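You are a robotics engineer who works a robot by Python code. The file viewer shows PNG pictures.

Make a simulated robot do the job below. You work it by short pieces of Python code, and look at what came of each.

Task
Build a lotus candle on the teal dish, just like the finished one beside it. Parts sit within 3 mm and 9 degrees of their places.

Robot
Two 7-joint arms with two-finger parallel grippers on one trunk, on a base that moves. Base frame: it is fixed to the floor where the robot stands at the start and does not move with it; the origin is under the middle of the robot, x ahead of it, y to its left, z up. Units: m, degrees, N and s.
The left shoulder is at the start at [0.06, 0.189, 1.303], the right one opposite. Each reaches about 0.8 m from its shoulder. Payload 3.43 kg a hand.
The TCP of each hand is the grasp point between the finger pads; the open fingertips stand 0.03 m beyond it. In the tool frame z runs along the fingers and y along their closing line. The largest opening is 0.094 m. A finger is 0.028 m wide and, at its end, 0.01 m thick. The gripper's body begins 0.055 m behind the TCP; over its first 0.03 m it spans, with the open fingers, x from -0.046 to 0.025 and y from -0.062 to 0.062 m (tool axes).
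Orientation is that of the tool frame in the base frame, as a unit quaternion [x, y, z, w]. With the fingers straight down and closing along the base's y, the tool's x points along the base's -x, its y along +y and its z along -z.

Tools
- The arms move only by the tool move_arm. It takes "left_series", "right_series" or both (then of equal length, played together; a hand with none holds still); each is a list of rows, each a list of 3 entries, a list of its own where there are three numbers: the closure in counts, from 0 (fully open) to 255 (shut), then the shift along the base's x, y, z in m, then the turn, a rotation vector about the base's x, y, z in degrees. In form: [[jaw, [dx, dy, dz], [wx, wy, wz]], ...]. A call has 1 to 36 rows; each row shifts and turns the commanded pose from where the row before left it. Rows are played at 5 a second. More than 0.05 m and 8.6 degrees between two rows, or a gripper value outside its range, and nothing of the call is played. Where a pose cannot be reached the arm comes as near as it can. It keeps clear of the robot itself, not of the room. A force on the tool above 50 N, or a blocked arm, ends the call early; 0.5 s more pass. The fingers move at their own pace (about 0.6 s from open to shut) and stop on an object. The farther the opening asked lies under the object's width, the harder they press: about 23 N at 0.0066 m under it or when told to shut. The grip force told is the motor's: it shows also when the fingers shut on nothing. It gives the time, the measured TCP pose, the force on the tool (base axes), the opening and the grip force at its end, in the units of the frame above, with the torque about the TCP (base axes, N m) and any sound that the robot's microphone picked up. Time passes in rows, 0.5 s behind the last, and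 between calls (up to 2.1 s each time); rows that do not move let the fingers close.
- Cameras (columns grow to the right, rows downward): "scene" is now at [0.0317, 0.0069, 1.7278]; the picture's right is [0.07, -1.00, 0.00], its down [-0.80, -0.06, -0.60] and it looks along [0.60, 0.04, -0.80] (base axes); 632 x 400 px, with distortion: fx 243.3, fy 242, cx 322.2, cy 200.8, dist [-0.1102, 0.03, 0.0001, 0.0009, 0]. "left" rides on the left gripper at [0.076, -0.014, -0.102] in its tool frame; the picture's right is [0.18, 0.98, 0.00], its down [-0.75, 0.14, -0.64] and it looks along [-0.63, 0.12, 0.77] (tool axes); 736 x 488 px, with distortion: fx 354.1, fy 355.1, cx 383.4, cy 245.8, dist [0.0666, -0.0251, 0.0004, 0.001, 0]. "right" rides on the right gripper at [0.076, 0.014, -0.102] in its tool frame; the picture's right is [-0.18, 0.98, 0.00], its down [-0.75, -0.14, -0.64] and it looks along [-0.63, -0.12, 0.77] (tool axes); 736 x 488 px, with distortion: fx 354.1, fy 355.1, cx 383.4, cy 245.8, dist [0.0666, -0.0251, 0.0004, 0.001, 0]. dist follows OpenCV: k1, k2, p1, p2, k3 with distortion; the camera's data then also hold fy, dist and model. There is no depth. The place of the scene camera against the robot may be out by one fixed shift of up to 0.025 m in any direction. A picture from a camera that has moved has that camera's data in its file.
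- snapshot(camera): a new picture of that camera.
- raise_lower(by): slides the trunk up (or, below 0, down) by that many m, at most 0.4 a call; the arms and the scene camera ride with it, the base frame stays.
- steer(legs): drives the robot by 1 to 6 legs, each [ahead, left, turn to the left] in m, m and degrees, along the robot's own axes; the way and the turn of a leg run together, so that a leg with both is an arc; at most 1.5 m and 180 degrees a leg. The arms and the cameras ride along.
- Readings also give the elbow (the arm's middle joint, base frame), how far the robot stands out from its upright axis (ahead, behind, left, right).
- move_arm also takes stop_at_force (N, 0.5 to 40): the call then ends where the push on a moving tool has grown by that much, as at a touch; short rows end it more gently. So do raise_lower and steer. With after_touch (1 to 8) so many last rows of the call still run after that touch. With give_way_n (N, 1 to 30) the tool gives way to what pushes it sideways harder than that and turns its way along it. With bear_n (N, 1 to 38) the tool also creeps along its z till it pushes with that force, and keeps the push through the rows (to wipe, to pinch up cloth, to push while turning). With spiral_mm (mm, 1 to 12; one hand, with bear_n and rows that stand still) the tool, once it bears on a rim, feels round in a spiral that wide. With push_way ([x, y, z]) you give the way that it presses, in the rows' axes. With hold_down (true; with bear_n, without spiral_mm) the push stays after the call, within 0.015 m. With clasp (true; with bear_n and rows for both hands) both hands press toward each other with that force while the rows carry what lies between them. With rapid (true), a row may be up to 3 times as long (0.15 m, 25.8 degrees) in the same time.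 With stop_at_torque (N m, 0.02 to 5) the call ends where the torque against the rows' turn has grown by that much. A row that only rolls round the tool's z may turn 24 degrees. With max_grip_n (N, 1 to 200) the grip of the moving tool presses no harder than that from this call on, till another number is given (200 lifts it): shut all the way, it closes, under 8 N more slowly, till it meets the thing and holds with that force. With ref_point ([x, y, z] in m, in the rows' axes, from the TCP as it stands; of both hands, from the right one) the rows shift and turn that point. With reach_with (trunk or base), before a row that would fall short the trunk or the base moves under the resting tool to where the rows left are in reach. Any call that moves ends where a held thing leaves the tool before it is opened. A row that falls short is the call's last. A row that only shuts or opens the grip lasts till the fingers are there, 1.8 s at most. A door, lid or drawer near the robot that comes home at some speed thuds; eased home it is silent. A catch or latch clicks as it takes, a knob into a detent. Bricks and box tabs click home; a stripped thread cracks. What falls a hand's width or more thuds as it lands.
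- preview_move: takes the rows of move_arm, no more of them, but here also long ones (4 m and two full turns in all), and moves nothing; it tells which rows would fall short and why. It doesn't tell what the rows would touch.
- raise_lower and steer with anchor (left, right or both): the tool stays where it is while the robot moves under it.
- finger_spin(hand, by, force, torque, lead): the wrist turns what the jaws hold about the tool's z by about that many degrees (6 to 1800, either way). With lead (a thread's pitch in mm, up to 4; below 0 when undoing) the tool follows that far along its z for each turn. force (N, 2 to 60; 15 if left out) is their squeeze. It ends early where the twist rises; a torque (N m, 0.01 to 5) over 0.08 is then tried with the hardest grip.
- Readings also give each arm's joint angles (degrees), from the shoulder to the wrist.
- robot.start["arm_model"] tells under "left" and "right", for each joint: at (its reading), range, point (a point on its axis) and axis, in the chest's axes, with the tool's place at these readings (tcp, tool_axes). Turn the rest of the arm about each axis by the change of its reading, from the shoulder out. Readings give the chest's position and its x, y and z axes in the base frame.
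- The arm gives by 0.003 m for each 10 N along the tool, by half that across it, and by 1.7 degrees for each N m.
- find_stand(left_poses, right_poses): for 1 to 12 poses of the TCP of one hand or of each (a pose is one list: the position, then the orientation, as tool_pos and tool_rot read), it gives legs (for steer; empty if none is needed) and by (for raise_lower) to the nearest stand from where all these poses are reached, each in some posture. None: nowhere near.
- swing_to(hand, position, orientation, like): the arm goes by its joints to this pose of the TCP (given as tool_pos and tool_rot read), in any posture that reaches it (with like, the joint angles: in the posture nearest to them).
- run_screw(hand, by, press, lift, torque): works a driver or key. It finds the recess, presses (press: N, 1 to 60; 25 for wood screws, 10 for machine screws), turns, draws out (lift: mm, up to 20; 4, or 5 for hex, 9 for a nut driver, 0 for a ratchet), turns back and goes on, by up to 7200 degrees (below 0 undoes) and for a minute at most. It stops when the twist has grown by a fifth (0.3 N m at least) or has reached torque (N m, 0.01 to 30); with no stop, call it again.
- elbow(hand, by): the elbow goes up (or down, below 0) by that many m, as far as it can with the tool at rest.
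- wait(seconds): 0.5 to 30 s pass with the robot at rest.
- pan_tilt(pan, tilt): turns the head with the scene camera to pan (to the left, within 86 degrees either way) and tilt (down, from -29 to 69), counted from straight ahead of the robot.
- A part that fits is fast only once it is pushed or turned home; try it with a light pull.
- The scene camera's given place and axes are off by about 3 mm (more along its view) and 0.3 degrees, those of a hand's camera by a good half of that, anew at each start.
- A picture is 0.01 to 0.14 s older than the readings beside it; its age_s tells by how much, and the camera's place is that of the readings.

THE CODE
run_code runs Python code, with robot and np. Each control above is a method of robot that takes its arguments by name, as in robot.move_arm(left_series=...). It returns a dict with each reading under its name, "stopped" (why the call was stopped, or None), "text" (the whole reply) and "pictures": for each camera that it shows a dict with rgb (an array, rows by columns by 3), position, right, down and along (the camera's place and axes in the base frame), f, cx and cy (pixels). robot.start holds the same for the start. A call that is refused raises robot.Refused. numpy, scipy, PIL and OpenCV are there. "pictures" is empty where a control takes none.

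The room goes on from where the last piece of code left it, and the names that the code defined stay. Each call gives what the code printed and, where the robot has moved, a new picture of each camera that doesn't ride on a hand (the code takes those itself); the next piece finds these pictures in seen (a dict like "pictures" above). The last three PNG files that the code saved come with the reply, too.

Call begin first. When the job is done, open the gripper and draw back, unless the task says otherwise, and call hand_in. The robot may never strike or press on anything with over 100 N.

Request:
begin()

```text
The code runs in /workdir/runs/start0.
clock: 0.0
left_tool_pos: [0.4617, 0.2002, 1.117]
left_tool_rot: [0.0, 1.0, 0.0, -0.001]
left_contact_force: [-0.2, 0.1, -0.5]
left_wrist_torque: [0.02, 0.03, -0.01]
left_grip_width: 0.094
left_grip_force: 0.0
left_joint angles: [1.7, 28.4, 19.0, 97.6, 0.0, 35.0, -1.7]
left_elbow: [0.2771, 0.1935, 1.5252]
right_tool_pos: [0.3311, -0.1147, 1.1334]
right_tool_rot: [0.0, 1.0, 0.0, -0.001]
right_contact_force: [-0.6, -0.1, -0.1]
right_wrist_torque: [0.01, -0.01, -0.01]
right_grip_width: 0.0941
right_grip_force: 0.1
right_joint angles: [-15.5, 11.0, 20.8, 125.6, 0.0, 22.6, 15.5]
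right_elbow: [0.199, -0.1515, 1.5757]
trunk travel left (down, up): [-0.875, 0.115]
robot x, y, heading: [0.0018, 0.004, -0.0]
stands out: [0.507, 0.23, 0.263, 0.269]
chest position: [0.0016, -0.0004, 1.3034]
chest axes: [[1.0, 0.0, -0.0015], [0.0, 1.0, -0.0003], [0.0015, 0.0003, 1.0]]
head pan, tilt: [4.2, 52.9]
at 0 s; pictures: scene
```

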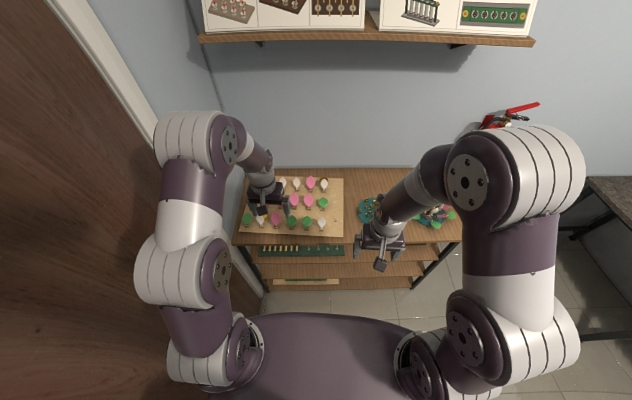

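```python
from PIL import Image
import cv2, json
print(robot.start.keys())
print(robot.start['arm_model'])
def save(p,name,scale=1,crop=None):
    im=Image.fromarray(np.asarray(p['rgb']).astype(np.uint8))
    if crop: im=im.crop(crop)
    if scale!=1: im=im.resize((int(im.width*scale),int(im.height*scale)),Image.LANCZOS)
    im.save(name)
l=robot.snapshot(camera='left'); r=robot.snapshot(camera='right')
print(l.keys(), l['text'])
L=l['pictures']['left'];R=r['pictures']['right']
print({k:v for k,v in L.items() if k!='rgb'})
save(L,'l.png',1.5);save(R,'r.png',1.5)
S=robot.start['pictures']['scene']
save(S,'s.png',4,(220,150,480,300))
```

```text
dict_keys(['stopped', 'text', 'clock', 'left_tool_pos', 'left_tool_rot', 'left_contact_force', 'left_wrist_torque', 'left_grip_width', 'left_grip_force', 'left_joint angles', 'left_elbow', 'right_tool_pos', 'right_tool_rot', 'right_contact_force', 'right_wrist_torque', 'right_grip_width', 'right_grip_force', 'right_joint angles', 'right_elbow', 'trunk travel left (down, up)', 'robot x, y, heading', 'stands out', 'chest position', 'chest axes', 'head pan, tilt', 'pictures', 'arm_model'])
{'left': {'at': [1.69, 28.39, 19.0, 97.56, 0.0, 35.02, -1.69], 'range': [[-129.0, 129.0], [-18.0, 155.0], [-26.0, 95.0], [2.0, 147.0], [-164.0, 164.0], [-115.0, 55.0], [-172.0, 172.0]], 'point': [[0.0582, 0.1885, -0.0995], [0.058, 0.1885, 0.0005], [0.1333, 0.1907, 0.1403], [0.2734, 0.1948, 0.2225], [0.3515, 0.1971, 0.1717], [0.4573, 0.2003, 0.0213], [0.4575, 0.2003, -0.0487]], 'axis': [[-0.0015, -0.0003, 1.0], [-0.0295, 0.9996, 0.0002], [-0.0295, 0.9996, 0.0002], [-0.0295, 0.9996, 0.0002], [-0.5752, -0.0172, 0.8178], [-0.0295, 0.9996, 0.0002], [-0.002, -0.0003, 1.0]], 'slides': [False, False, False, False, False, False, False], 'tcp': [0.4577, 0.2004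, -0.1837], 'tool_axes': [[-1.0, 0.0, -0.002], [0.0, 1.0, 0.0003], [0.002, 0.0003, -1.0]]}, 'right': {'at': [-15.47, 11.01, 20.78, 125.63, -0.03, 22.56, 15.48], 'range': [[-129.0, 129.0], [-18.0, 155.0], [-26.0, 95.0], [2.0, 147.0], [-164.0, 164.0], [-115.0, 55.0], [-172.0, 172.0]], 'point': [[0.0582, -0.1891, -0.0996], [0.058, -0.1892, 0.0004], [0.087, -0.1811, 0.1563], [0.1959, -0.151, 0.2732], [0.2588, -0.1335, 0.2067], [0.3272, -0.1147, 0.0369], [0.3273, -0.1147, -0.0331]], 'axis': [[0.0015, 0.0003, -1.0], [-0.2667, 0.9638, -0.0002], [-0.2667, 0.9638, -0.0002], [-0.2667, 0.9638, -0.0002], [0.3714, 0.1026, -0.9228], [-0.2671, 0.9637, -0.0003], [0.0019, 0.0002, -1.0]], 'slides': [False, False, False, False, False, False, False], 'tcp': [0.3276, -0.1146, -0.1681], 'tool_axes': [[-1.0, -0.0002, -0.0019], [-0.0002, 1.0, 0.0002], [0.0019, 0.0002, -1.0]]}}
dict_keys(['stopped', 'text', 'taken', 'pictures']) taken
{'position': array([0.3849, 0.1862, 1.2193]), 'right': array([-0.185 ,  0.9827,  0.    ]), 'down': array([0.7547, 0.142 , 0.6406]), 'along': array([ 0.6295,  0.1185, -0.7679]), 'f': 354.1, 'cx': 383.4, 'cy': 245.8, 'fy': 355.1, 'dist': array([ 0.0666, -0.0251,  0.0004,  0.001 ,  0.    ]), 'model': 'radial', 'age_s': 0.034}
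at 0 s; pictures: l.png, r.png, s.png
```

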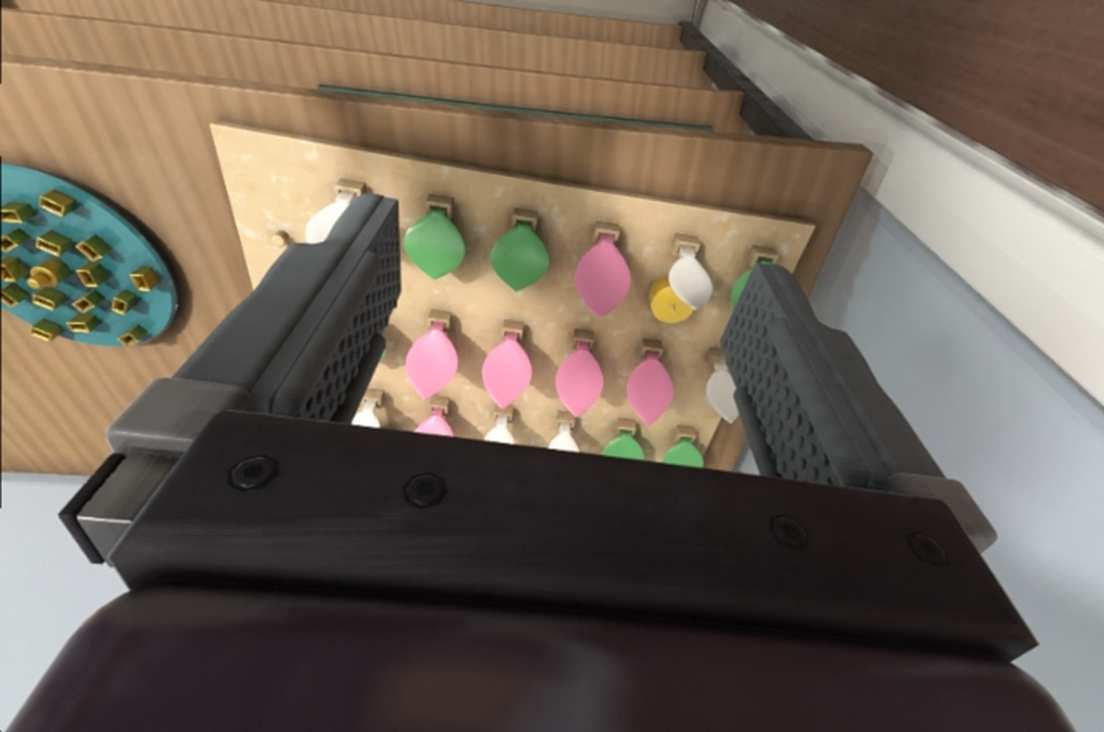

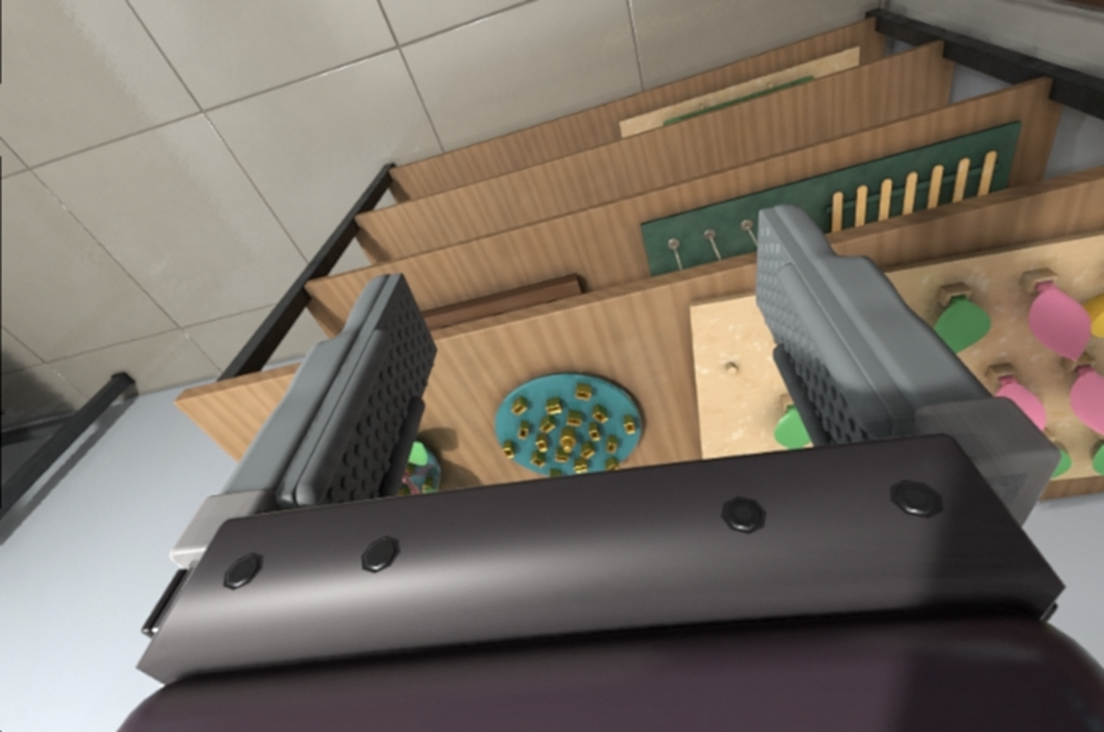

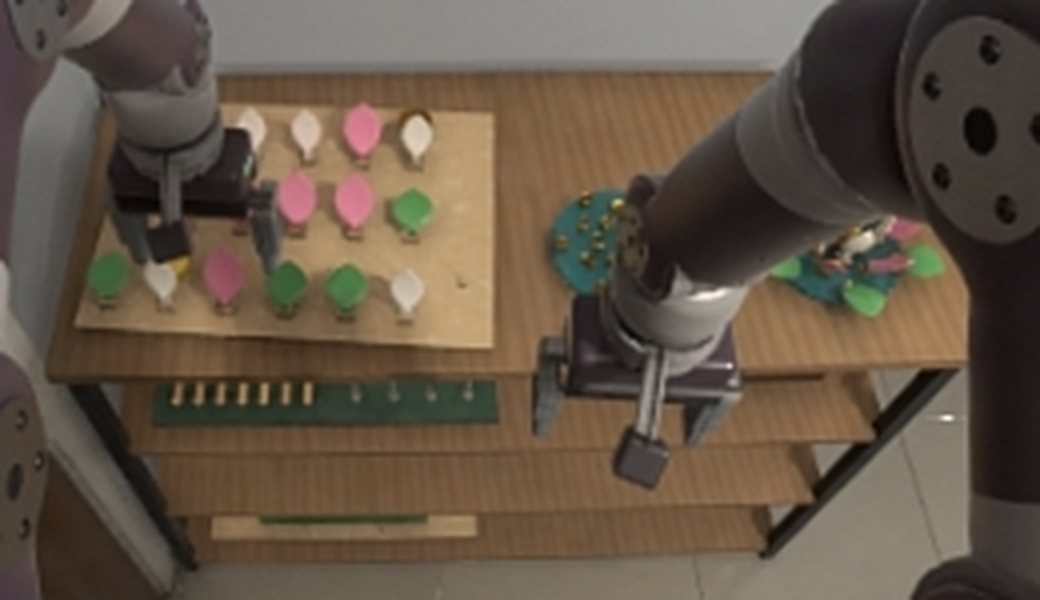

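```python
from scipy.spatial.transform import Rotation as Rot
from scipy.optimize import least_squares
import pickle
np.set_printoptions(precision=4,suppress=True,linewidth=160)
def K(p): return np.array([[p['f'],0,p['cx']],[0,p.get('fy',p['f']),p['cy']],[0,0,1.]])
def Rc(p): return np.array([p['right'],p['down'],p['along']],float)
def ray(p,uv):
    uv=np.asarray(uv,float).reshape(-1,1,2)
    n=cv2.undistortPointsIter(uv,K(p),np.asarray(p['dist'],float),None,None,(3,50,1e-9)).reshape(-1,2)
    d=np.c_[n,np.ones(len(n))]@Rc(p)
    d/=np.linalg.norm(d,axis=1)[:,None]
    return d if len(d)>1 else d[0]
def proj(p,X):
    X=np.asarray(X,float); one=X.ndim==1
    c=(X.reshape(-1,3)-p['position'])@Rc(p).T
    x=c[:,0]/c[:,2];y=c[:,1]/c[:,2];r2=x*x+y*y
    k1,k2,p1,p2,k3=p['dist']
    s=1+k1*r2+k2*r2*r2+k3*r2**3
    xd=x*s+2*p1*x*y+p2*(r2+2*x*x); yd=y*s+p1*(r2+2*y*y)+2*p2*x*y
    o=np.c_[p['f']*xd+p['cx'],p['fy']*yd+p['cy']]
    return o[0] if one else o
def onz(p,uv,z):
    d=ray(p,uv); o=np.asarray(p['position'])
    t=(z-o[2])/d[...,2]
    return o+d*np.asarray(t)[...,None]
def tri(obs):
    A=np.zeros((3,3));b=np.zeros(3)
    for p,uv in obs:
        d=ray(p,uv);M=np.eye(3)-np.outer(d,d);A+=M;b+=M@p['position']
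    X=np.linalg.solve(A,b)
    return X,[np.round(proj(p,X)-uv,1) for p,uv in obs]
print(tri([(L,np.array([280,238])/1.5),(R,np.array([731,368])/1.5),(S,np.array([220+462/4,150+284/4]))]))
print(tri([(L,np.array([211,124])/1.5),(R,np.array([691,306])/1.5),(S,np.array([220+493/4,150+347/4]))]))
print(tri([(L,np.array([42,275])/1.5),(R,np.array([568,442])/1.5)]))
```

```text
(array([ 0.6162, -0.0088,  0.8218]), [array([-1.1, -4. ]), array([-0.2, -2.9]), array([-0.1, -2. ])])
(array([ 0.5422, -0.0448,  0.8124]), [array([-0.5, -3.3]), array([-1.1, -2.2]), array([-0.2, -1.5])])
(array([ 0.6824, -0.1877,  0.8372]), [array([-0.4,  0.6]), array([ 0.1, -0.5])])
at 0 s; pictures: none, as the robot has not moved
```

```python
ST={'last':robot.start}
JAW={'left':0,'right':0}
def upd(r):
    if 'left_tool_pos' in r: ST['last']=r
    return r
def pose(h):
    r=ST['last']; return np.array(r[h+'_tool_pos'],float),Rot.from_quat(r[h+'_tool_rot'])
RD=Rot.from_quat([0,1,0,0])
def Rz(a): return Rot.from_euler('z',a,degrees=True)
def Ry(a): return Rot.from_euler('y',a,degrees=True)
def Rx(a): return Rot.from_euler('x',a,degrees=True)
def mkrows(p0,R0,p1,R1,jaw,step=0.03,astep=7,nmin=1):
    d=np.asarray(p1,float)-p0; w=(R1*R0.inv()).as_rotvec(degrees=True)
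    n=int(max(nmin,np.ceil(np.linalg.norm(d)/step),np.ceil(np.linalg.norm(w)/astep)))
    return [[int(jaw),(d/n).tolist(),(w/n).tolist()] for _ in range(n)]
def brief(r,h):
    print(h,'t',r['clock'],'pos',np.array(r[h+'_tool_pos']),'F',r[h+'_contact_force'],'w',r[h+'_grip_width'],'g',r[h+'_grip_force'],'J',r[h+'_joint angles'],'STOP' if r['stopped'] else '',r['stopped'] or '', [ (k,r[k]) for k in r if 'sound' in k or 'hear' in k])
def goto(h,p,Rt=None,jaw=None,step=0.03,astep=7,quiet=False,**kw):
    p0,R0=pose(h)
    if Rt is None: Rt=R0
    if jaw is not None: JAW[h]=jaw
    rows=mkrows(p0,R0,p,Rt,JAW[h],step,astep)
    while rows:
        r=upd(robot.move_arm(**{h+'_series':rows[:36]},**kw)); rows=rows[36:]
        if r['stopped']: break
    if not quiet: brief(r,h)
    return r
def prev(h,p,Rt=None):
    p0,R0=pose(h)
    if Rt is None: Rt=R0
    r=robot.preview_move(**{h+'_series':mkrows(p0,R0,p,Rt,JAW[h],0.05,8.5)})
    print(r['text']); return r
PICS={}
def snap(cam,name=None):
    p=robot.snapshot(camera=cam)['pictures'][cam]
    if cam!='scene': p['tool']=pose(cam)
    if name: PICS[name]=p
    return p
prev('right',[0.50,-0.38,1.08],RD)
r=goto('right',[0.50,-0.38,1.08],RD)
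print(r['text']); print(r['pictures'].keys())
p=snap('right','m0'); save(p,'r.png',1.5)
```

```text
every row is in reach
right t 3.3 pos [ 0.4993 -0.3761  1.0789] F [0.3, 0.4, -0.2] w 0.0941 g 0.0 J [23.3, 47.3, 10.8, 80.3, 0.0, 41.5, -23.3]   []
clock: 3.3
left_tool_pos: [0.461, 0.2, 1.1155]
left_tool_rot: [0.0, 1.0, 0.0, -0.001]
left_contact_force: [-0.1, 0.2, 0.4]
left_wrist_torque: [0.01, -0.02, 0.0]
left_grip_width: 0.094
left_grip_force: 0.1
left_joint angles: [1.7, 28.3, 19.0, 97.6, 0.0, 35.1, -1.7]
left_elbow: [0.2738, 0.1912, 1.5257]
right_tool_pos: [0.4993, -0.3761, 1.0789]
right_tool_rot: [0.0, 1.0, 0.0, -0.001]
right_contact_force: [0.3, 0.4, -0.2]
right_wrist_torque: [-0.01, 0.01, 0.01]
right_grip_width: 0.0941
right_grip_force: 0.0
right_joint angles: [23.3, 47.3, 10.8, 80.3, 0.0, 41.5, -23.3]
right_elbow: [0.3058, -0.2936, 1.4649]
right joints allow a turn about the tool's z of: [190.0, -150.0]
trunk travel left (down, up): [-0.875, 0.115]
robot x, y, heading: [0.0018, 0.004, -0.0]
stands out: [0.552, 0.23, 0.262, 0.44]
chest position: [0.0025, -0.0006, 1.3024]
chest axes: [[1.0, 0.0, -0.0023], [0.0, 1.0, 0.0007], [0.0023, -0.0007, 1.0]]
head pan, tilt: [4.2, 52.9]
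dict_keys([])
at 3 s; pictures: scene, r.png
```

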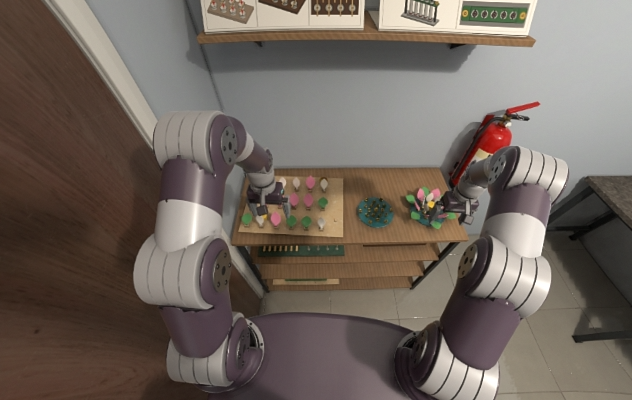

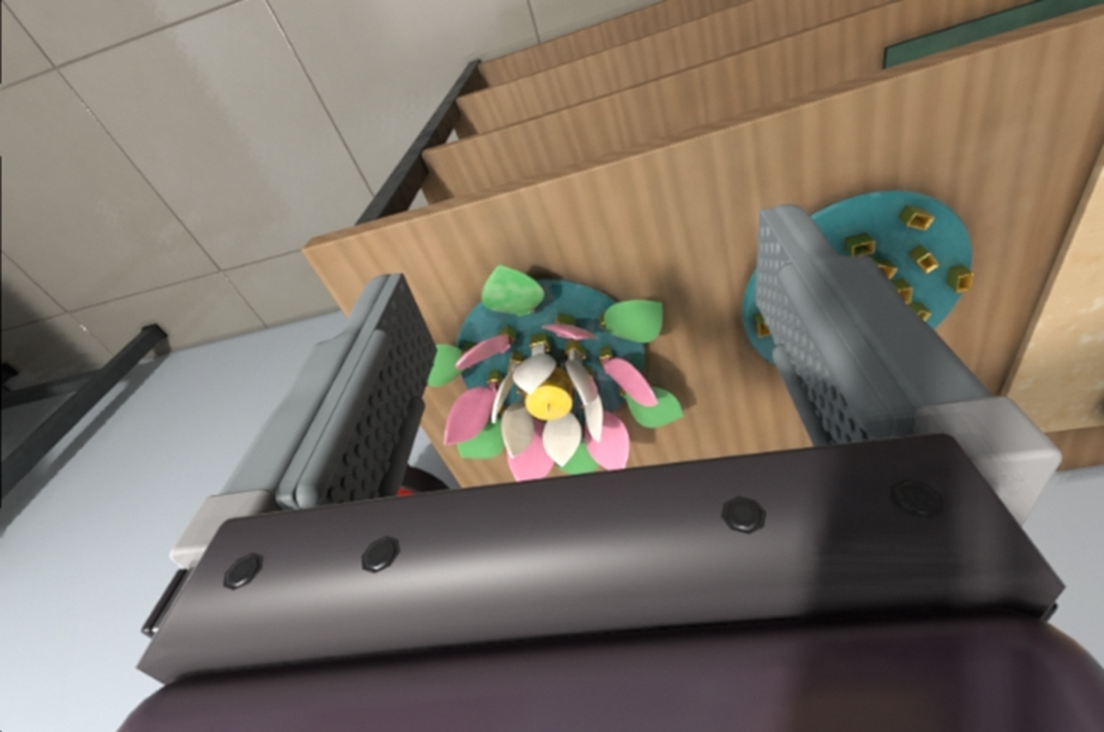

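```python
upd(robot.pan_tilt(pan=0,tilt=25))
a=snap('scene','sh0'); save(a,'a.png',1.6)
r=upd(robot.raise_lower(by=-0.12)); brief(r,'right'); brief(r,'left'); print(r['chest position'])
b=snap('scene','sh1'); save(b,'b.png',1.6)
upd(robot.pan_tilt(pan=0,tilt=55))
```

```text
right t 6.7 pos [ 0.4994 -0.3771  0.9594] F [0.1, 0.0, 0.0] w 0.0941 g 0.2 J [23.2, 47.4, 10.4, 80.6, 0.0, 41.6, -23.2]   []
left t 6.7 pos [0.4603 0.2005 0.999 ] F [0.1, 0.4, -0.5] w 0.094 g 0.1 J [1.7, 27.9, 19.6, 97.2, 0.0, 35.2, -1.7]   []
[0.0031, -0.0009, 1.1818]
at 8 s; pictures: scene, a.png, b.png
```

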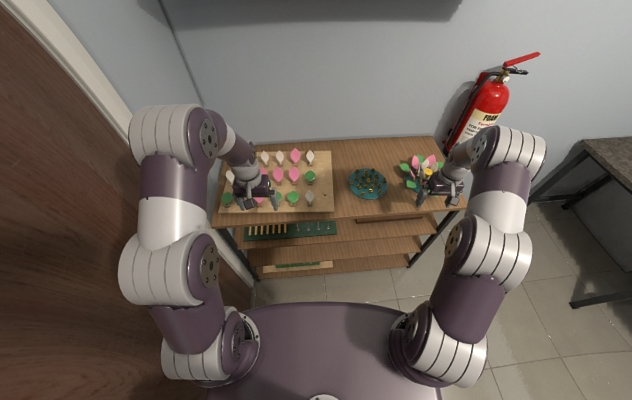

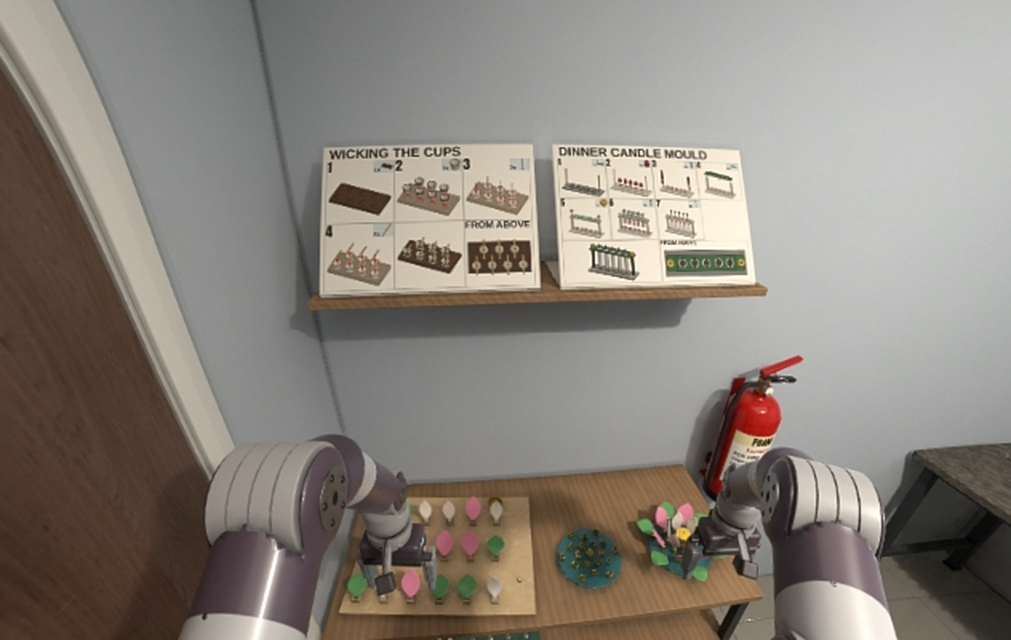

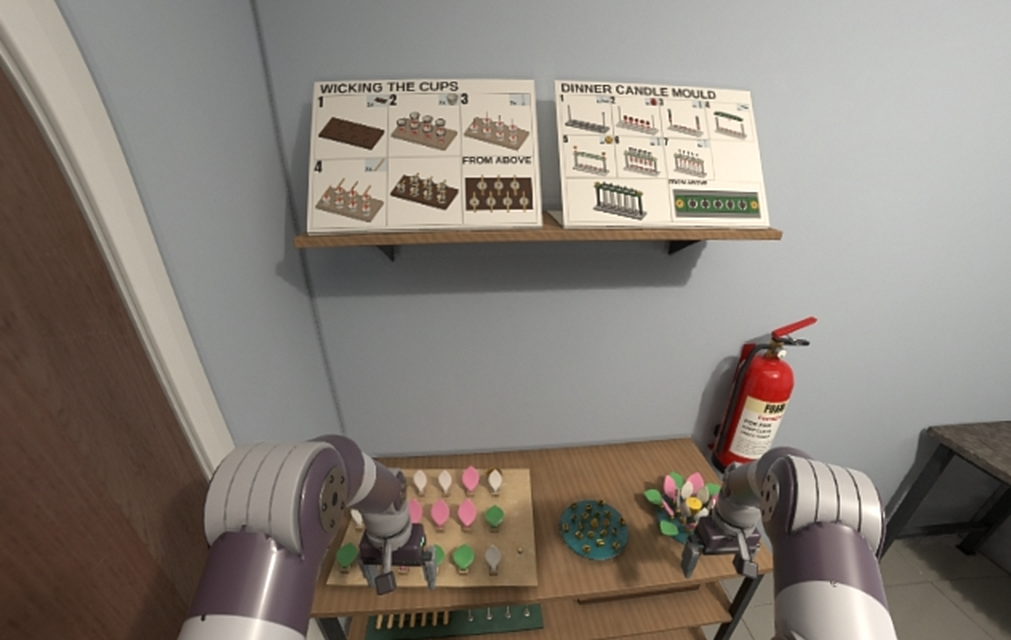

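```python
print('shelf',tri([(a,np.array([309,308])/1.6),(b,np.array([296,246])/1.6)]),tri([(a,np.array([767,294])/1.6),(b,np.array([781,238])/1.6)]))
sc=seen['scene']
for uv in [(213,226),(466,209),(435,135),(334,211),(332,151),(368,183),(221,212)]: print(uv,onz(sc,uv,0.81))
print('wall/floor', onz(sc,(258,280),0), onz(sc,(408,268),0))
AM=robot.start['arm_model']
def fk(h,q,full=False):
    m=AM[h]; Rr=np.eye(3); t=np.zeros(3); pts=[]
    for i in range(7):
        ax=np.array(m['axis'][i]);ax=ax/np.linalg.norm(ax);pt=np.array(m['point'][i])
        pts.append(Rr@pt+t)
        Ri=Rot.from_rotvec(ax*np.radians(q[i]-m['at'][i])).as_matrix()
        t=t+Rr@(pt-Ri@pt); Rr=Rr@Ri
    P=Rr@np.array(m['tcp'])+t; A=Rr@np.array(m['tool_axes']).T
    return (P,A,pts) if full else (P,A)
r=ST['last']
for h in ['left','right']:
    P,A=fk(h,r[h+'_joint angles']); print(P+r['chest position'],r[h+'_tool_pos'],A)
```

```text
shelf (array([0.7151, 0.3904, 1.4996]), [array([ 0.2, -0. ]), array([-0.2,  0. ])]) (array([ 0.7947, -0.5286,  1.4983]), [array([-0.2, -0. ]), array([0.2, 0. ])])
(213, 226) [0.4673 0.4152 0.81  ]
(466, 209) [ 0.5449 -0.5793  0.81  ]
(435, 135) [ 0.9976 -0.5749  0.81  ]
(334, 211) [ 0.5366 -0.0455  0.81  ]
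(332, 151) [ 0.8708 -0.0452  0.81  ]
(368, 183) [ 0.6772 -0.1927  0.81  ]
(221, 212) [0.5306 0.3987 0.81  ]
wall/floor [0.5041 0.4281 0.    ] [ 0.5862 -0.5874  0.    ]
[0.4606 0.1995 0.9987] [0.4614, 0.1999, 0.9966] [[-1.      0.      0.0015]
 [-0.      1.      0.0003]
 [-0.0015  0.0003 -1.    ]]
[ 0.4985 -0.3781  0.9607] [0.4981, -0.3775, 0.9592] [[-1.      0.0001  0.0015]
 [ 0.0001  1.      0.0003]
 [-0.0015  0.0003 -1.    ]]
at 8 s; pictures: none, as the robot has not moved
```

```python
p=snap('left','b1'); save(p,'l.png',2,(60,0,736,330))
p=snap('right','m1'); save(p,'r.png',2.5,(180,80,680,330))
goto('left',[0.40,0.2,1.03],Ry(55)*RD)
p=snap('left','base'); save(p,'c.png',1.3)
```

```text
left t 9.7 pos [0.4421 0.2012 1.0084] F [0.1, 0.1, 0.4] w 0.094 g 0.0 J [1.7, 36.4, 14.1, 90.3, -0.6, 55.1, -1.2]   []
at 10 s; pictures: scene, l.png, r.png, c.png
```

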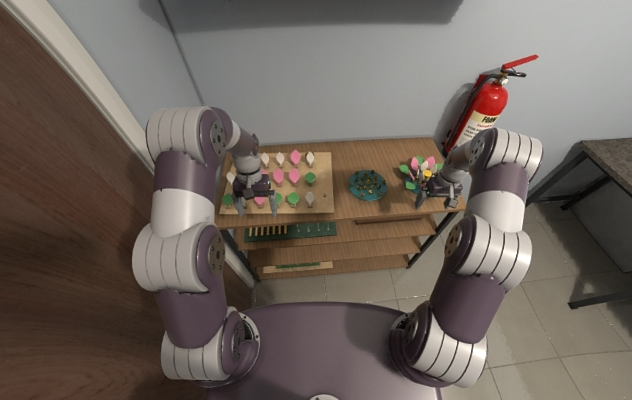

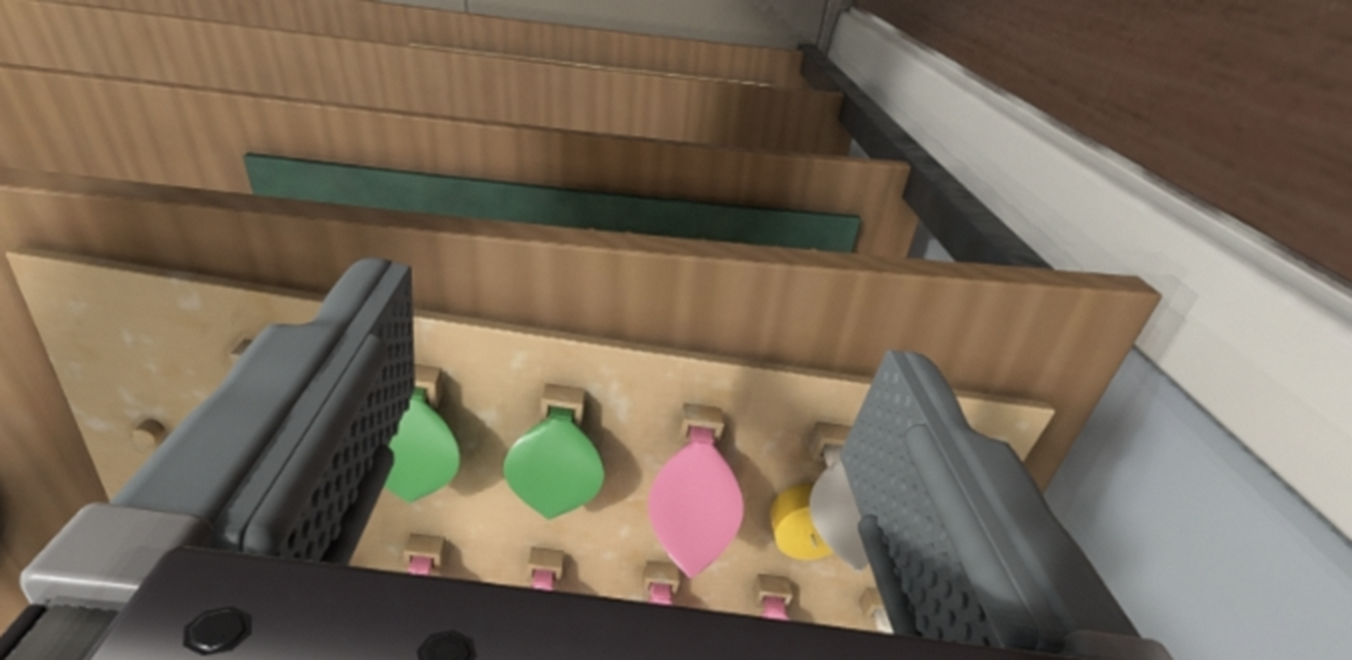

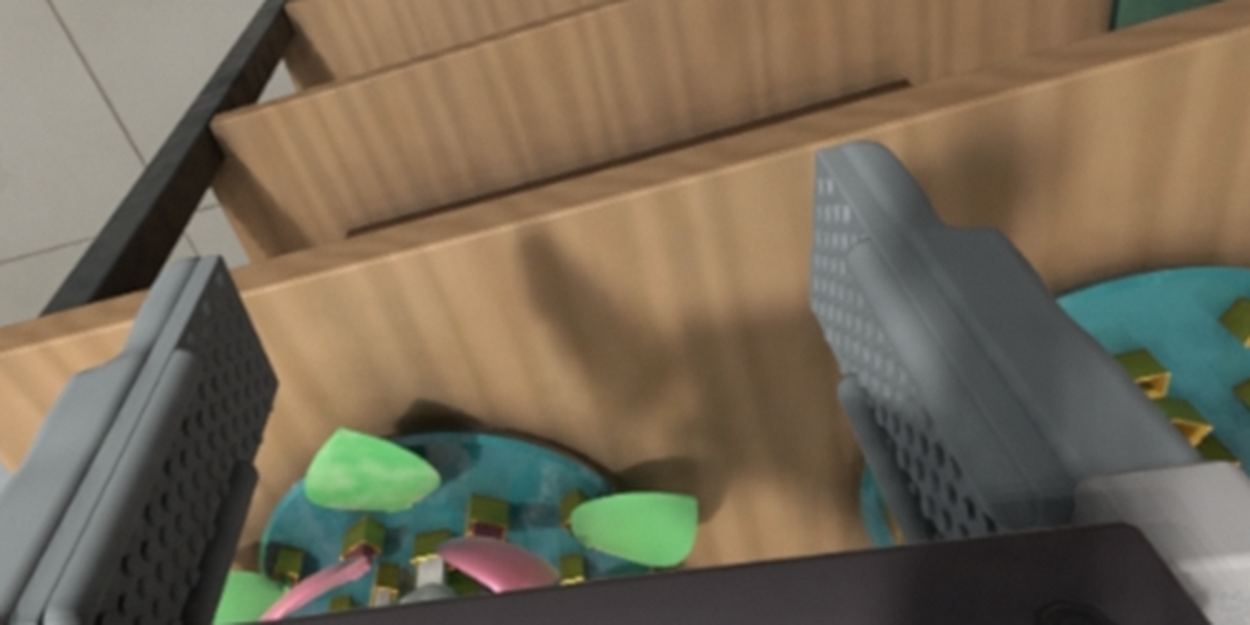

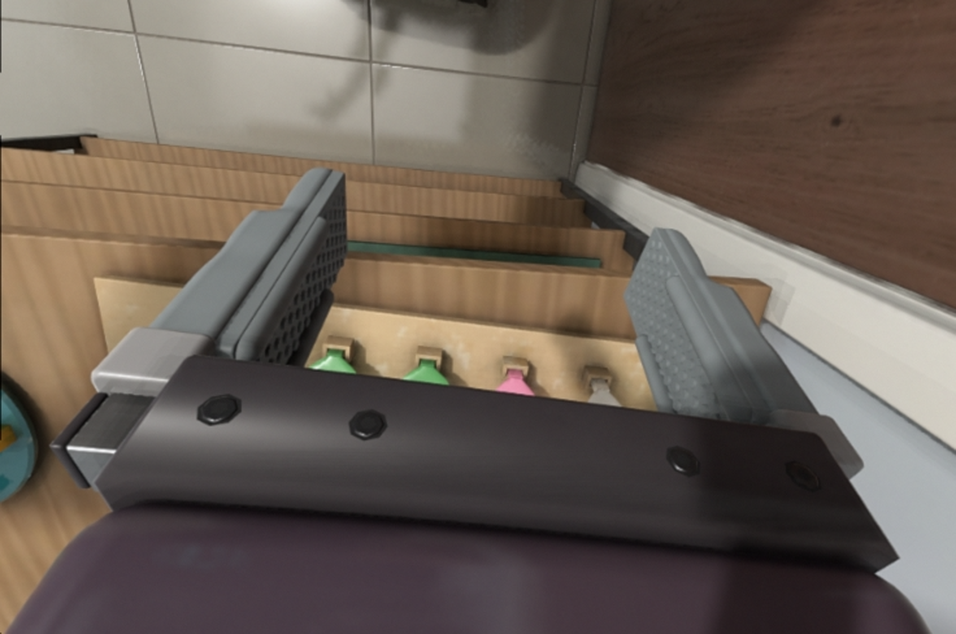

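```python
print(ST['last']['text'])
print(onz(p,np.array([485,5])/1.3,0.0),onz(p,np.array([485,5])/1.3,0.1),onz(p,np.array([440,0])/1.3,0.0), onz(p,np.array([300,0])/1.3,0.0))
prev('left',[0.27,0.2,1.03],Ry(30)*RD)
```

```text
clock: 9.7
left_tool_pos: [0.4421, 0.2012, 1.0084]
left_tool_rot: [0.0, 0.99, 0.001, -0.14]
left_contact_force: [0.1, 0.1, 0.4]
left_wrist_torque: [-0.05, 0.02, -0.01]
left_grip_width: 0.094
left_grip_force: 0.0
left_joint angles: [1.7, 36.4, 14.1, 90.3, -0.6, 55.1, -1.2]
left_elbow: [0.2966, 0.1947, 1.3952]
left hand out of reach, approached as far as the arm can: row 3 (row 3: joint 6 at its end (1 is at the shoulder); short by 0.006 m and 5.0 degrees)
right_tool_pos: [0.4981, -0.3775, 0.9592]
right_tool_rot: [0.0, 1.0, 0.0, -0.001]
right_contact_force: [0.8, -0.3, -0.3]
right_wrist_torque: [-0.03, -0.01, 0.01]
right_grip_width: 0.0941
right_grip_force: 0.1
right_joint angles: [23.3, 47.9, 12.3, 79.2, 0.0, 40.7, -23.3]
right_elbow: [0.3089, -0.2964, 1.3494]
left joints allow a turn about the tool's z of: [170.0, -170.0]
trunk travel left (down, up): [-0.755, 0.235]
robot x, y, heading: [0.0018, 0.004, -0.0]
stands out: [0.552, 0.23, 0.263, 0.44]
chest position: [0.0034, -0.0004, 1.1932]
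chest axes: [[1.0, 0.0, -0.0022], [0.0, 1.0, 0.0006], [0.0022, -0.0006, 1.0]]
head pan, tilt: [0.1, 55.0]
[0.2081 0.1831 0.    ] [0.2249 0.1833 0.1   ] [0.217  0.0933 0.    ] [ 0.2706 -0.1754  0.    ]
every row is in reach
at 10 s; pictures: scene
```

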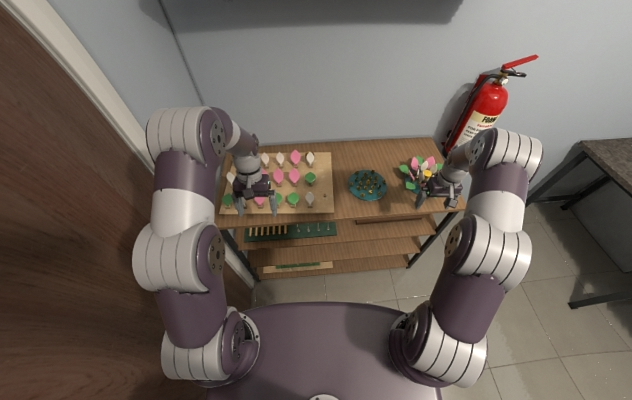

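```python
def brief(r,h):
    print(h,'t',r['clock'],'pos',np.array(r[h+'_tool_pos']),'F',r[h+'_contact_force'],'w',r[h+'_grip_width'],'g',r[h+'_grip_force'],'J',r[h+'_joint angles'],'STOP' if r['stopped'] else '',r['stopped'] or '')
    known=('clock','left_','right_','left joints','right joints','trunk travel','robot x','stands out','chest','head pan')
    for ln in r['text'].split('\n'):
        if not ln.startswith(known): print('   >>',ln)
goto('left',[0.29,0.16,1.03],Ry(27)*RD)
p=snap('left','base'); save(p,'c.png',1.5)
```

```text
left t 11.5 pos [0.2891 0.16   1.0295] F [0.1, -0.5, 0.5] w 0.094 g 0.1 J [-5.0, 17.3, 21.8, 116.0, 3.0, 51.3, 2.3]
at 12 s; pictures: scene, c.png
```

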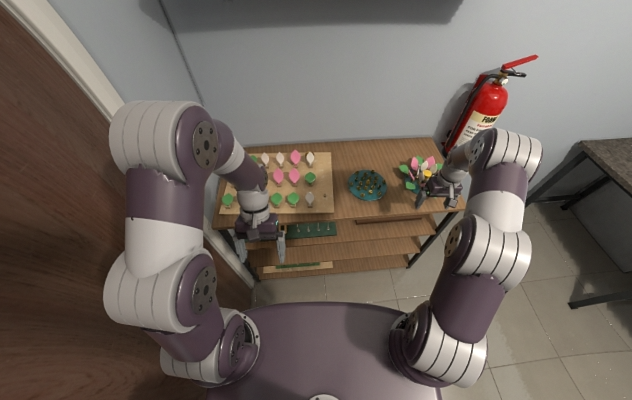

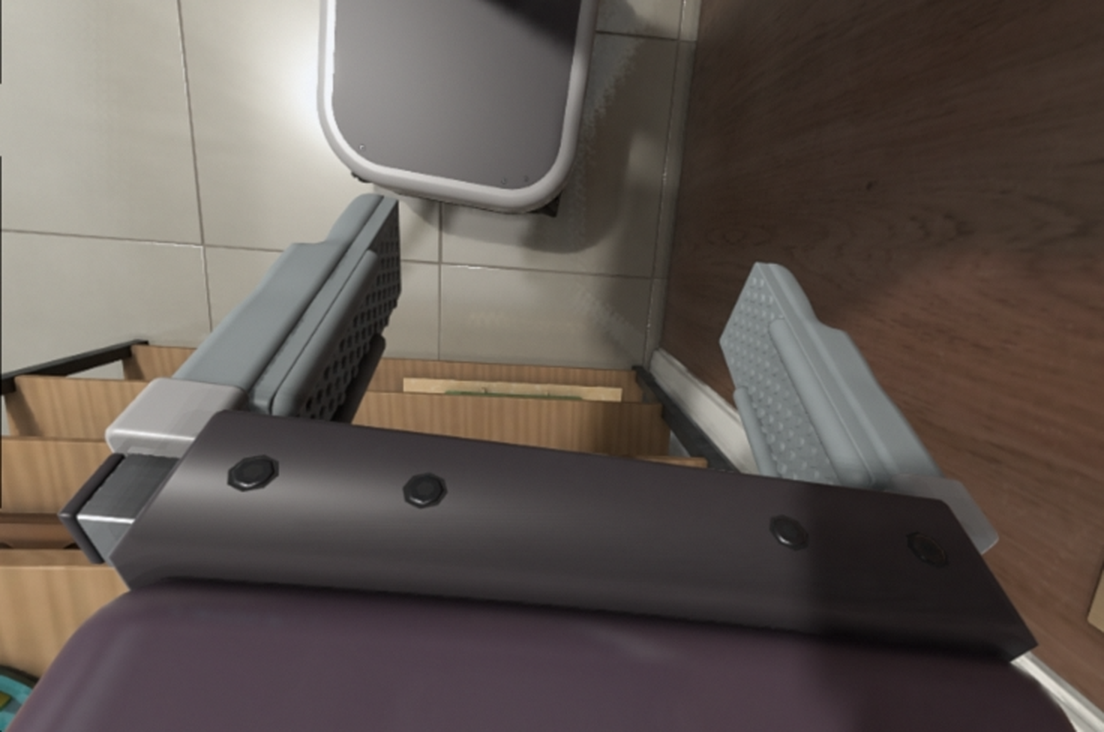

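```python
for z in [0,0.1,0.2,0.3]:
    print(z,[onz(p,np.array(uv)/1.5,z) for uv in [(450,203),(318,60),(590,80),(555,214)]])
print([onz(p,np.array(uv)/1.5,0.0) for uv in [(140,343),(637,369),(660,300),(680,100)]])
```

```text
0 [array([ 0.2255, -0.0258,  0.    ]), array([ 0.018 , -0.2873,  0.    ]), array([-0.0468,  0.2177,  0.    ]), array([0.2102, 0.188 , 0.    ])]
0.1 [array([ 0.2291, -0.011 ,  0.1   ]), array([ 0.0396, -0.2499,  0.1   ]), array([-0.0197,  0.2114,  0.1   ]), array([0.2151, 0.1843, 0.1   ])]
0.2 [array([0.2327, 0.0037, 0.2   ]), array([ 0.0611, -0.2125,  0.2   ]), array([0.0075, 0.2051, 0.2   ]), array([0.22  , 0.1805, 0.2   ])]
0.3 [array([0.2362, 0.0185, 0.3   ]), array([ 0.0826, -0.1751,  0.3   ]), array([0.0346, 0.1988, 0.3   ]), array([0.2249, 0.1768, 0.3   ])]
[array([ 0.604 , -0.5999,  0.    ]), array([0.5109, 0.4229, 0.    ]), array([0.3505, 0.4437, 0.    ]), array([-0.044 ,  0.4018,  0.    ])]
at 12 s; pictures: none, as the robot has not moved
```

```python
goto('right',[0.38,-0.30,1.05],RD)
goto('left',[0.36,0.2,1.05],RD)
r=upd(robot.steer(legs=[[0.18,-0.06,0]])); print(r['text'])
p=snap('left','b2'); save(p,'l.png',2,(60,0,736,330))
p=snap('right','m2'); save(p,'r.png',2.5,(180,30,680,330))
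```

```text
right t 13.2 pos [ 0.3802 -0.3012  1.0519] F [-0.6, 0.5, 0.6] w 0.0941 g 0.1 J [19.5, 13.5, 18.5, 112.0, -0.1, 35.8, -19.4]  
left t 15.0 pos [0.359  0.1973 1.0504] F [-0.8, 0.3, -0.9] w 0.094 g 0.0 J [2.0, 6.9, 21.6, 119.0, 0.3, 32.9, -2.0]  
clock: 17.2
left_tool_pos: [0.5392, 0.1376, 1.0512]
left_tool_rot: [0.0, 1.0, 0.0, 0.0]
left_contact_force: [-0.2, -0.2, 0.0]
left_wrist_torque: [-0.02, 0.0, -0.02]
left_grip_width: 0.094
left_grip_force: 0.0
left_joint angles: [2.1, 6.6, 21.7, 119.3, 0.2, 32.3, -2.1]
left_elbow: [0.3646, 0.1344, 1.468]
right_tool_pos: [0.5567, -0.3623, 1.0515]
right_tool_rot: [0.001, 1.0, 0.0, 0.002]
right_contact_force: [0.1, -0.1, -1.4]
right_wrist_torque: [-0.04, -0.04, 0.0]
right_grip_width: 0.0941
right_grip_force: 0.1
right_joint angles: [19.6, 13.3, 18.6, 112.3, 0.2, 35.4, -19.8]
right_elbow: [0.3767, -0.3013, 1.4577]
trunk travel left (down, up): [-0.758, 0.232]
robot x, y, heading: [0.1793, -0.0583, -0.2]
stands out: [0.43, 0.251, 0.261, 0.364]
chest position: [0.1811, -0.0609, 1.185]
chest axes: [[1.0, -0.0036, -0.001], [0.0036, 1.0, 0.0003], [0.001, -0.0003, 1.0]]
head pan, tilt: [0.1, 55.0]
at 17 s; pictures: scene, l.png, r.png
```

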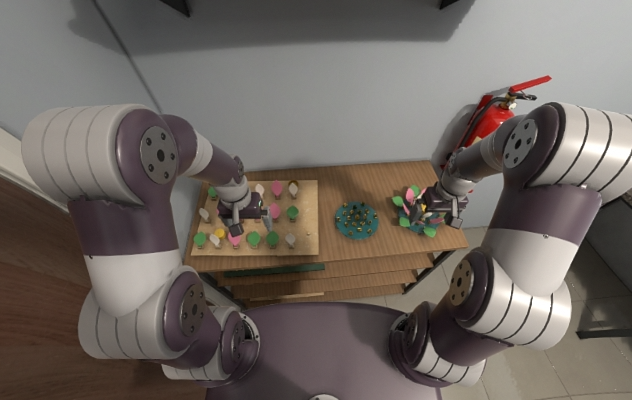

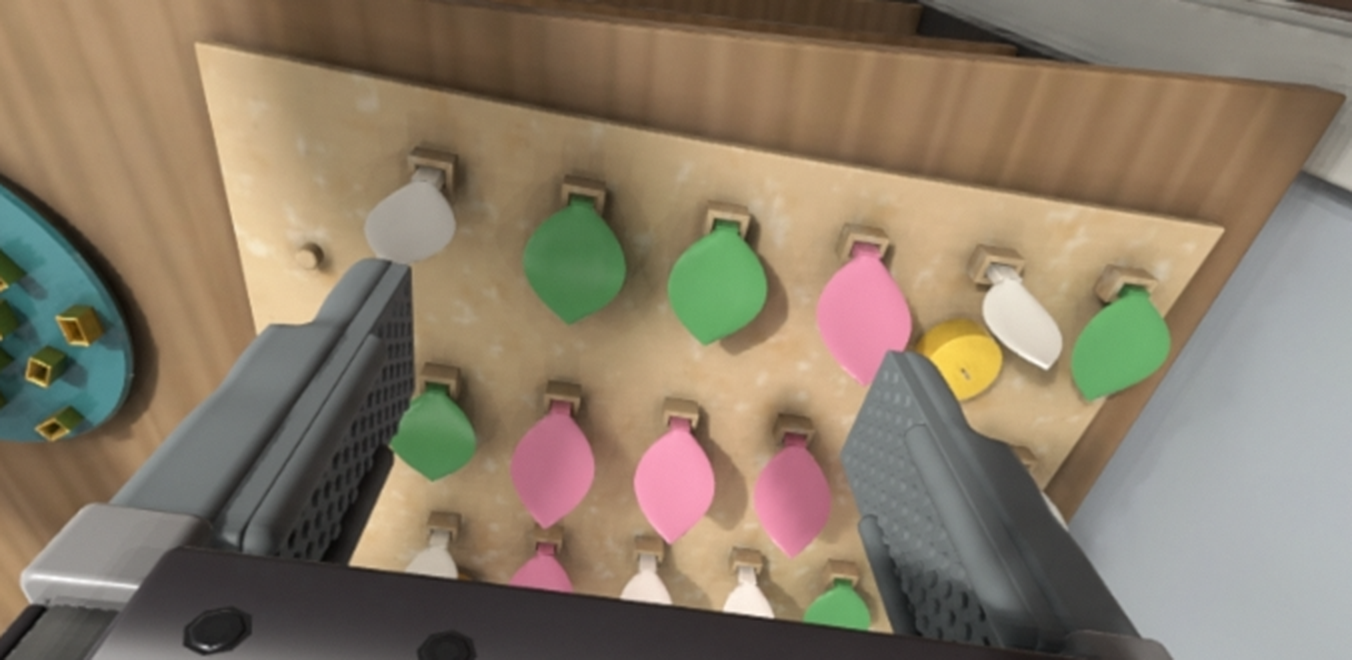

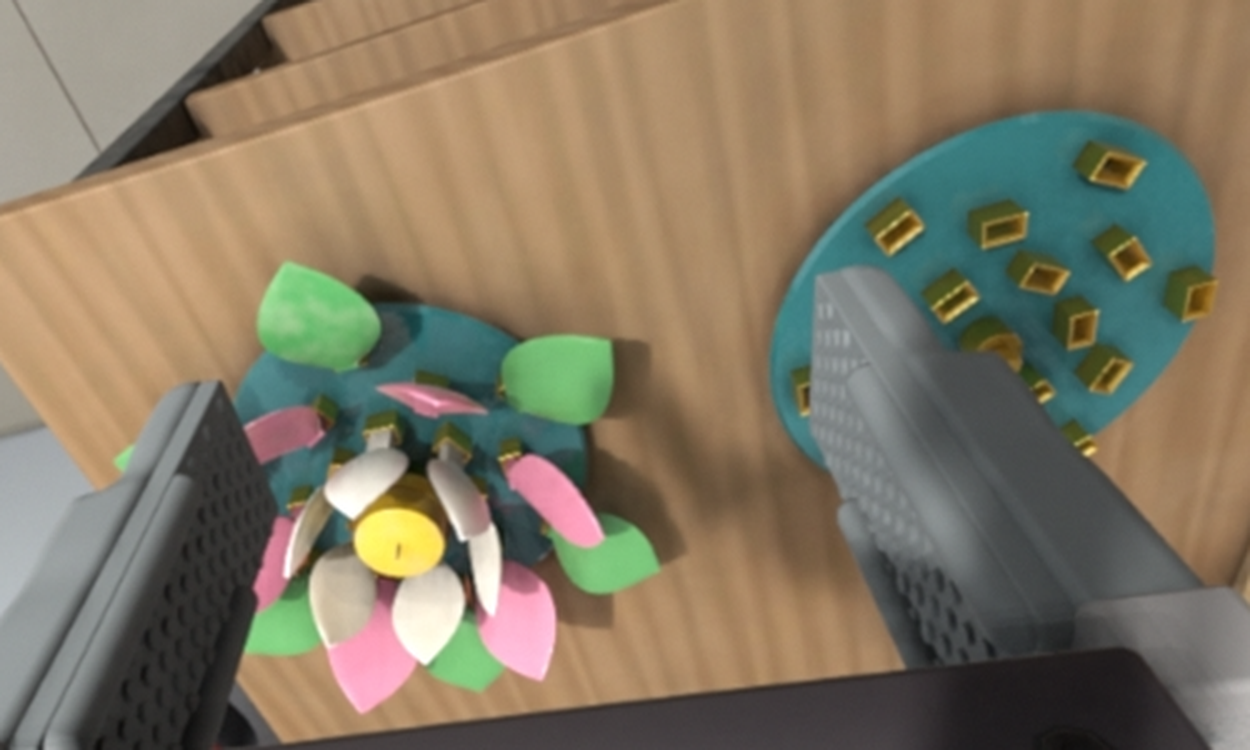

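```python
CAMT={}
for h,pp in [('left',PICS['b2']),('right',PICS['m2'])]:
    tp,tR=pp['tool']
    CAMT[h]=(tR.inv().apply(pp['position']-tp), Rc(pp)@tR.as_matrix())
print(CAMT)
def TR(yaw,tilt=0): return Rz(yaw)*Ry(-tilt)*RD
def lookpose(h,target,yaw,tilt,dist,px=(380,190)):
    Rt=TR(yaw,tilt); c,A=CAMT[h]
    d=np.array([(px[0]-383.4)/354.1,(px[1]-245.8)/355.1,1]); d/=np.linalg.norm(d)
    return np.asarray(target)-Rt.apply(c+dist*(d@A)),Rt
goto('left',[0.50,0.22,1.08],RD)
P,Rt=lookpose('right',[0.60,0.04,0.86],90,35,0.24); print(P)
prev('right',[0.56,-0.2,1.05],TR(90,0))
```

```text
{'left': (array([ 0.0765, -0.0138, -0.1008]), array([[ 0.1828,  0.9832,  0.    ],
       [-0.7549,  0.1403, -0.6407],
       [-0.6299,  0.1171,  0.7678]])), 'right': (array([ 0.0769,  0.0135, -0.1033]), array([[-0.1861,  0.9826, -0.0009],
       [-0.7521, -0.143 , -0.6435],
       [-0.6323, -0.1191,  0.7655]]))}
left t 18.5 pos [0.498  0.221  1.0776] F [-0.1, 0.5, 0.0] w 0.094 g 0.0 J [20.0, -0.3, 20.1, 124.1, 0.5, 36.2, -20.3]  
[ 0.5884 -0.0551  0.9181]
every row is in reach
at 18 s; pictures: scene
```

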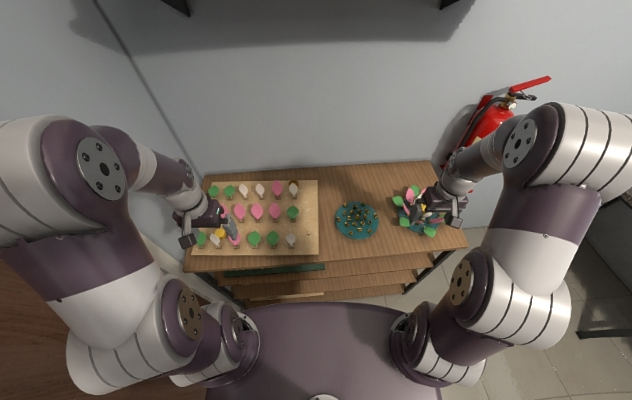

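```python
goto('right',[0.57,-0.18,1.02],TR(90,0))
p=snap('right','side0'); save(p,'a.png',2,(100,0,700,330))
P=np.array([0.59,-0.07,0.925])
prev('right',P,TR(90,35))
goto('right',P,TR(90,35))
p=snap('right','side1'); save(p,'b.png',2.5,(180,30,640,330))
```

```text
right t 22.2 pos [ 0.5695 -0.181   1.0198] F [0.5, 0.4, 1.0] w 0.0941 g 0.0 J [-11.6, 16.3, 22.0, 111.4, 0.2, 30.4, -78.4]  
every row is in reach
right t 23.8 pos [ 0.5902 -0.0722  0.9246] F [0.2, 1.0, -0.5] w 0.0941 g 0.0 J [-9.8, 26.9, 47.0, 87.3, 73.2, 36.1, -148.1]
at 24 s; pictures: scene, a.png, b.png
```

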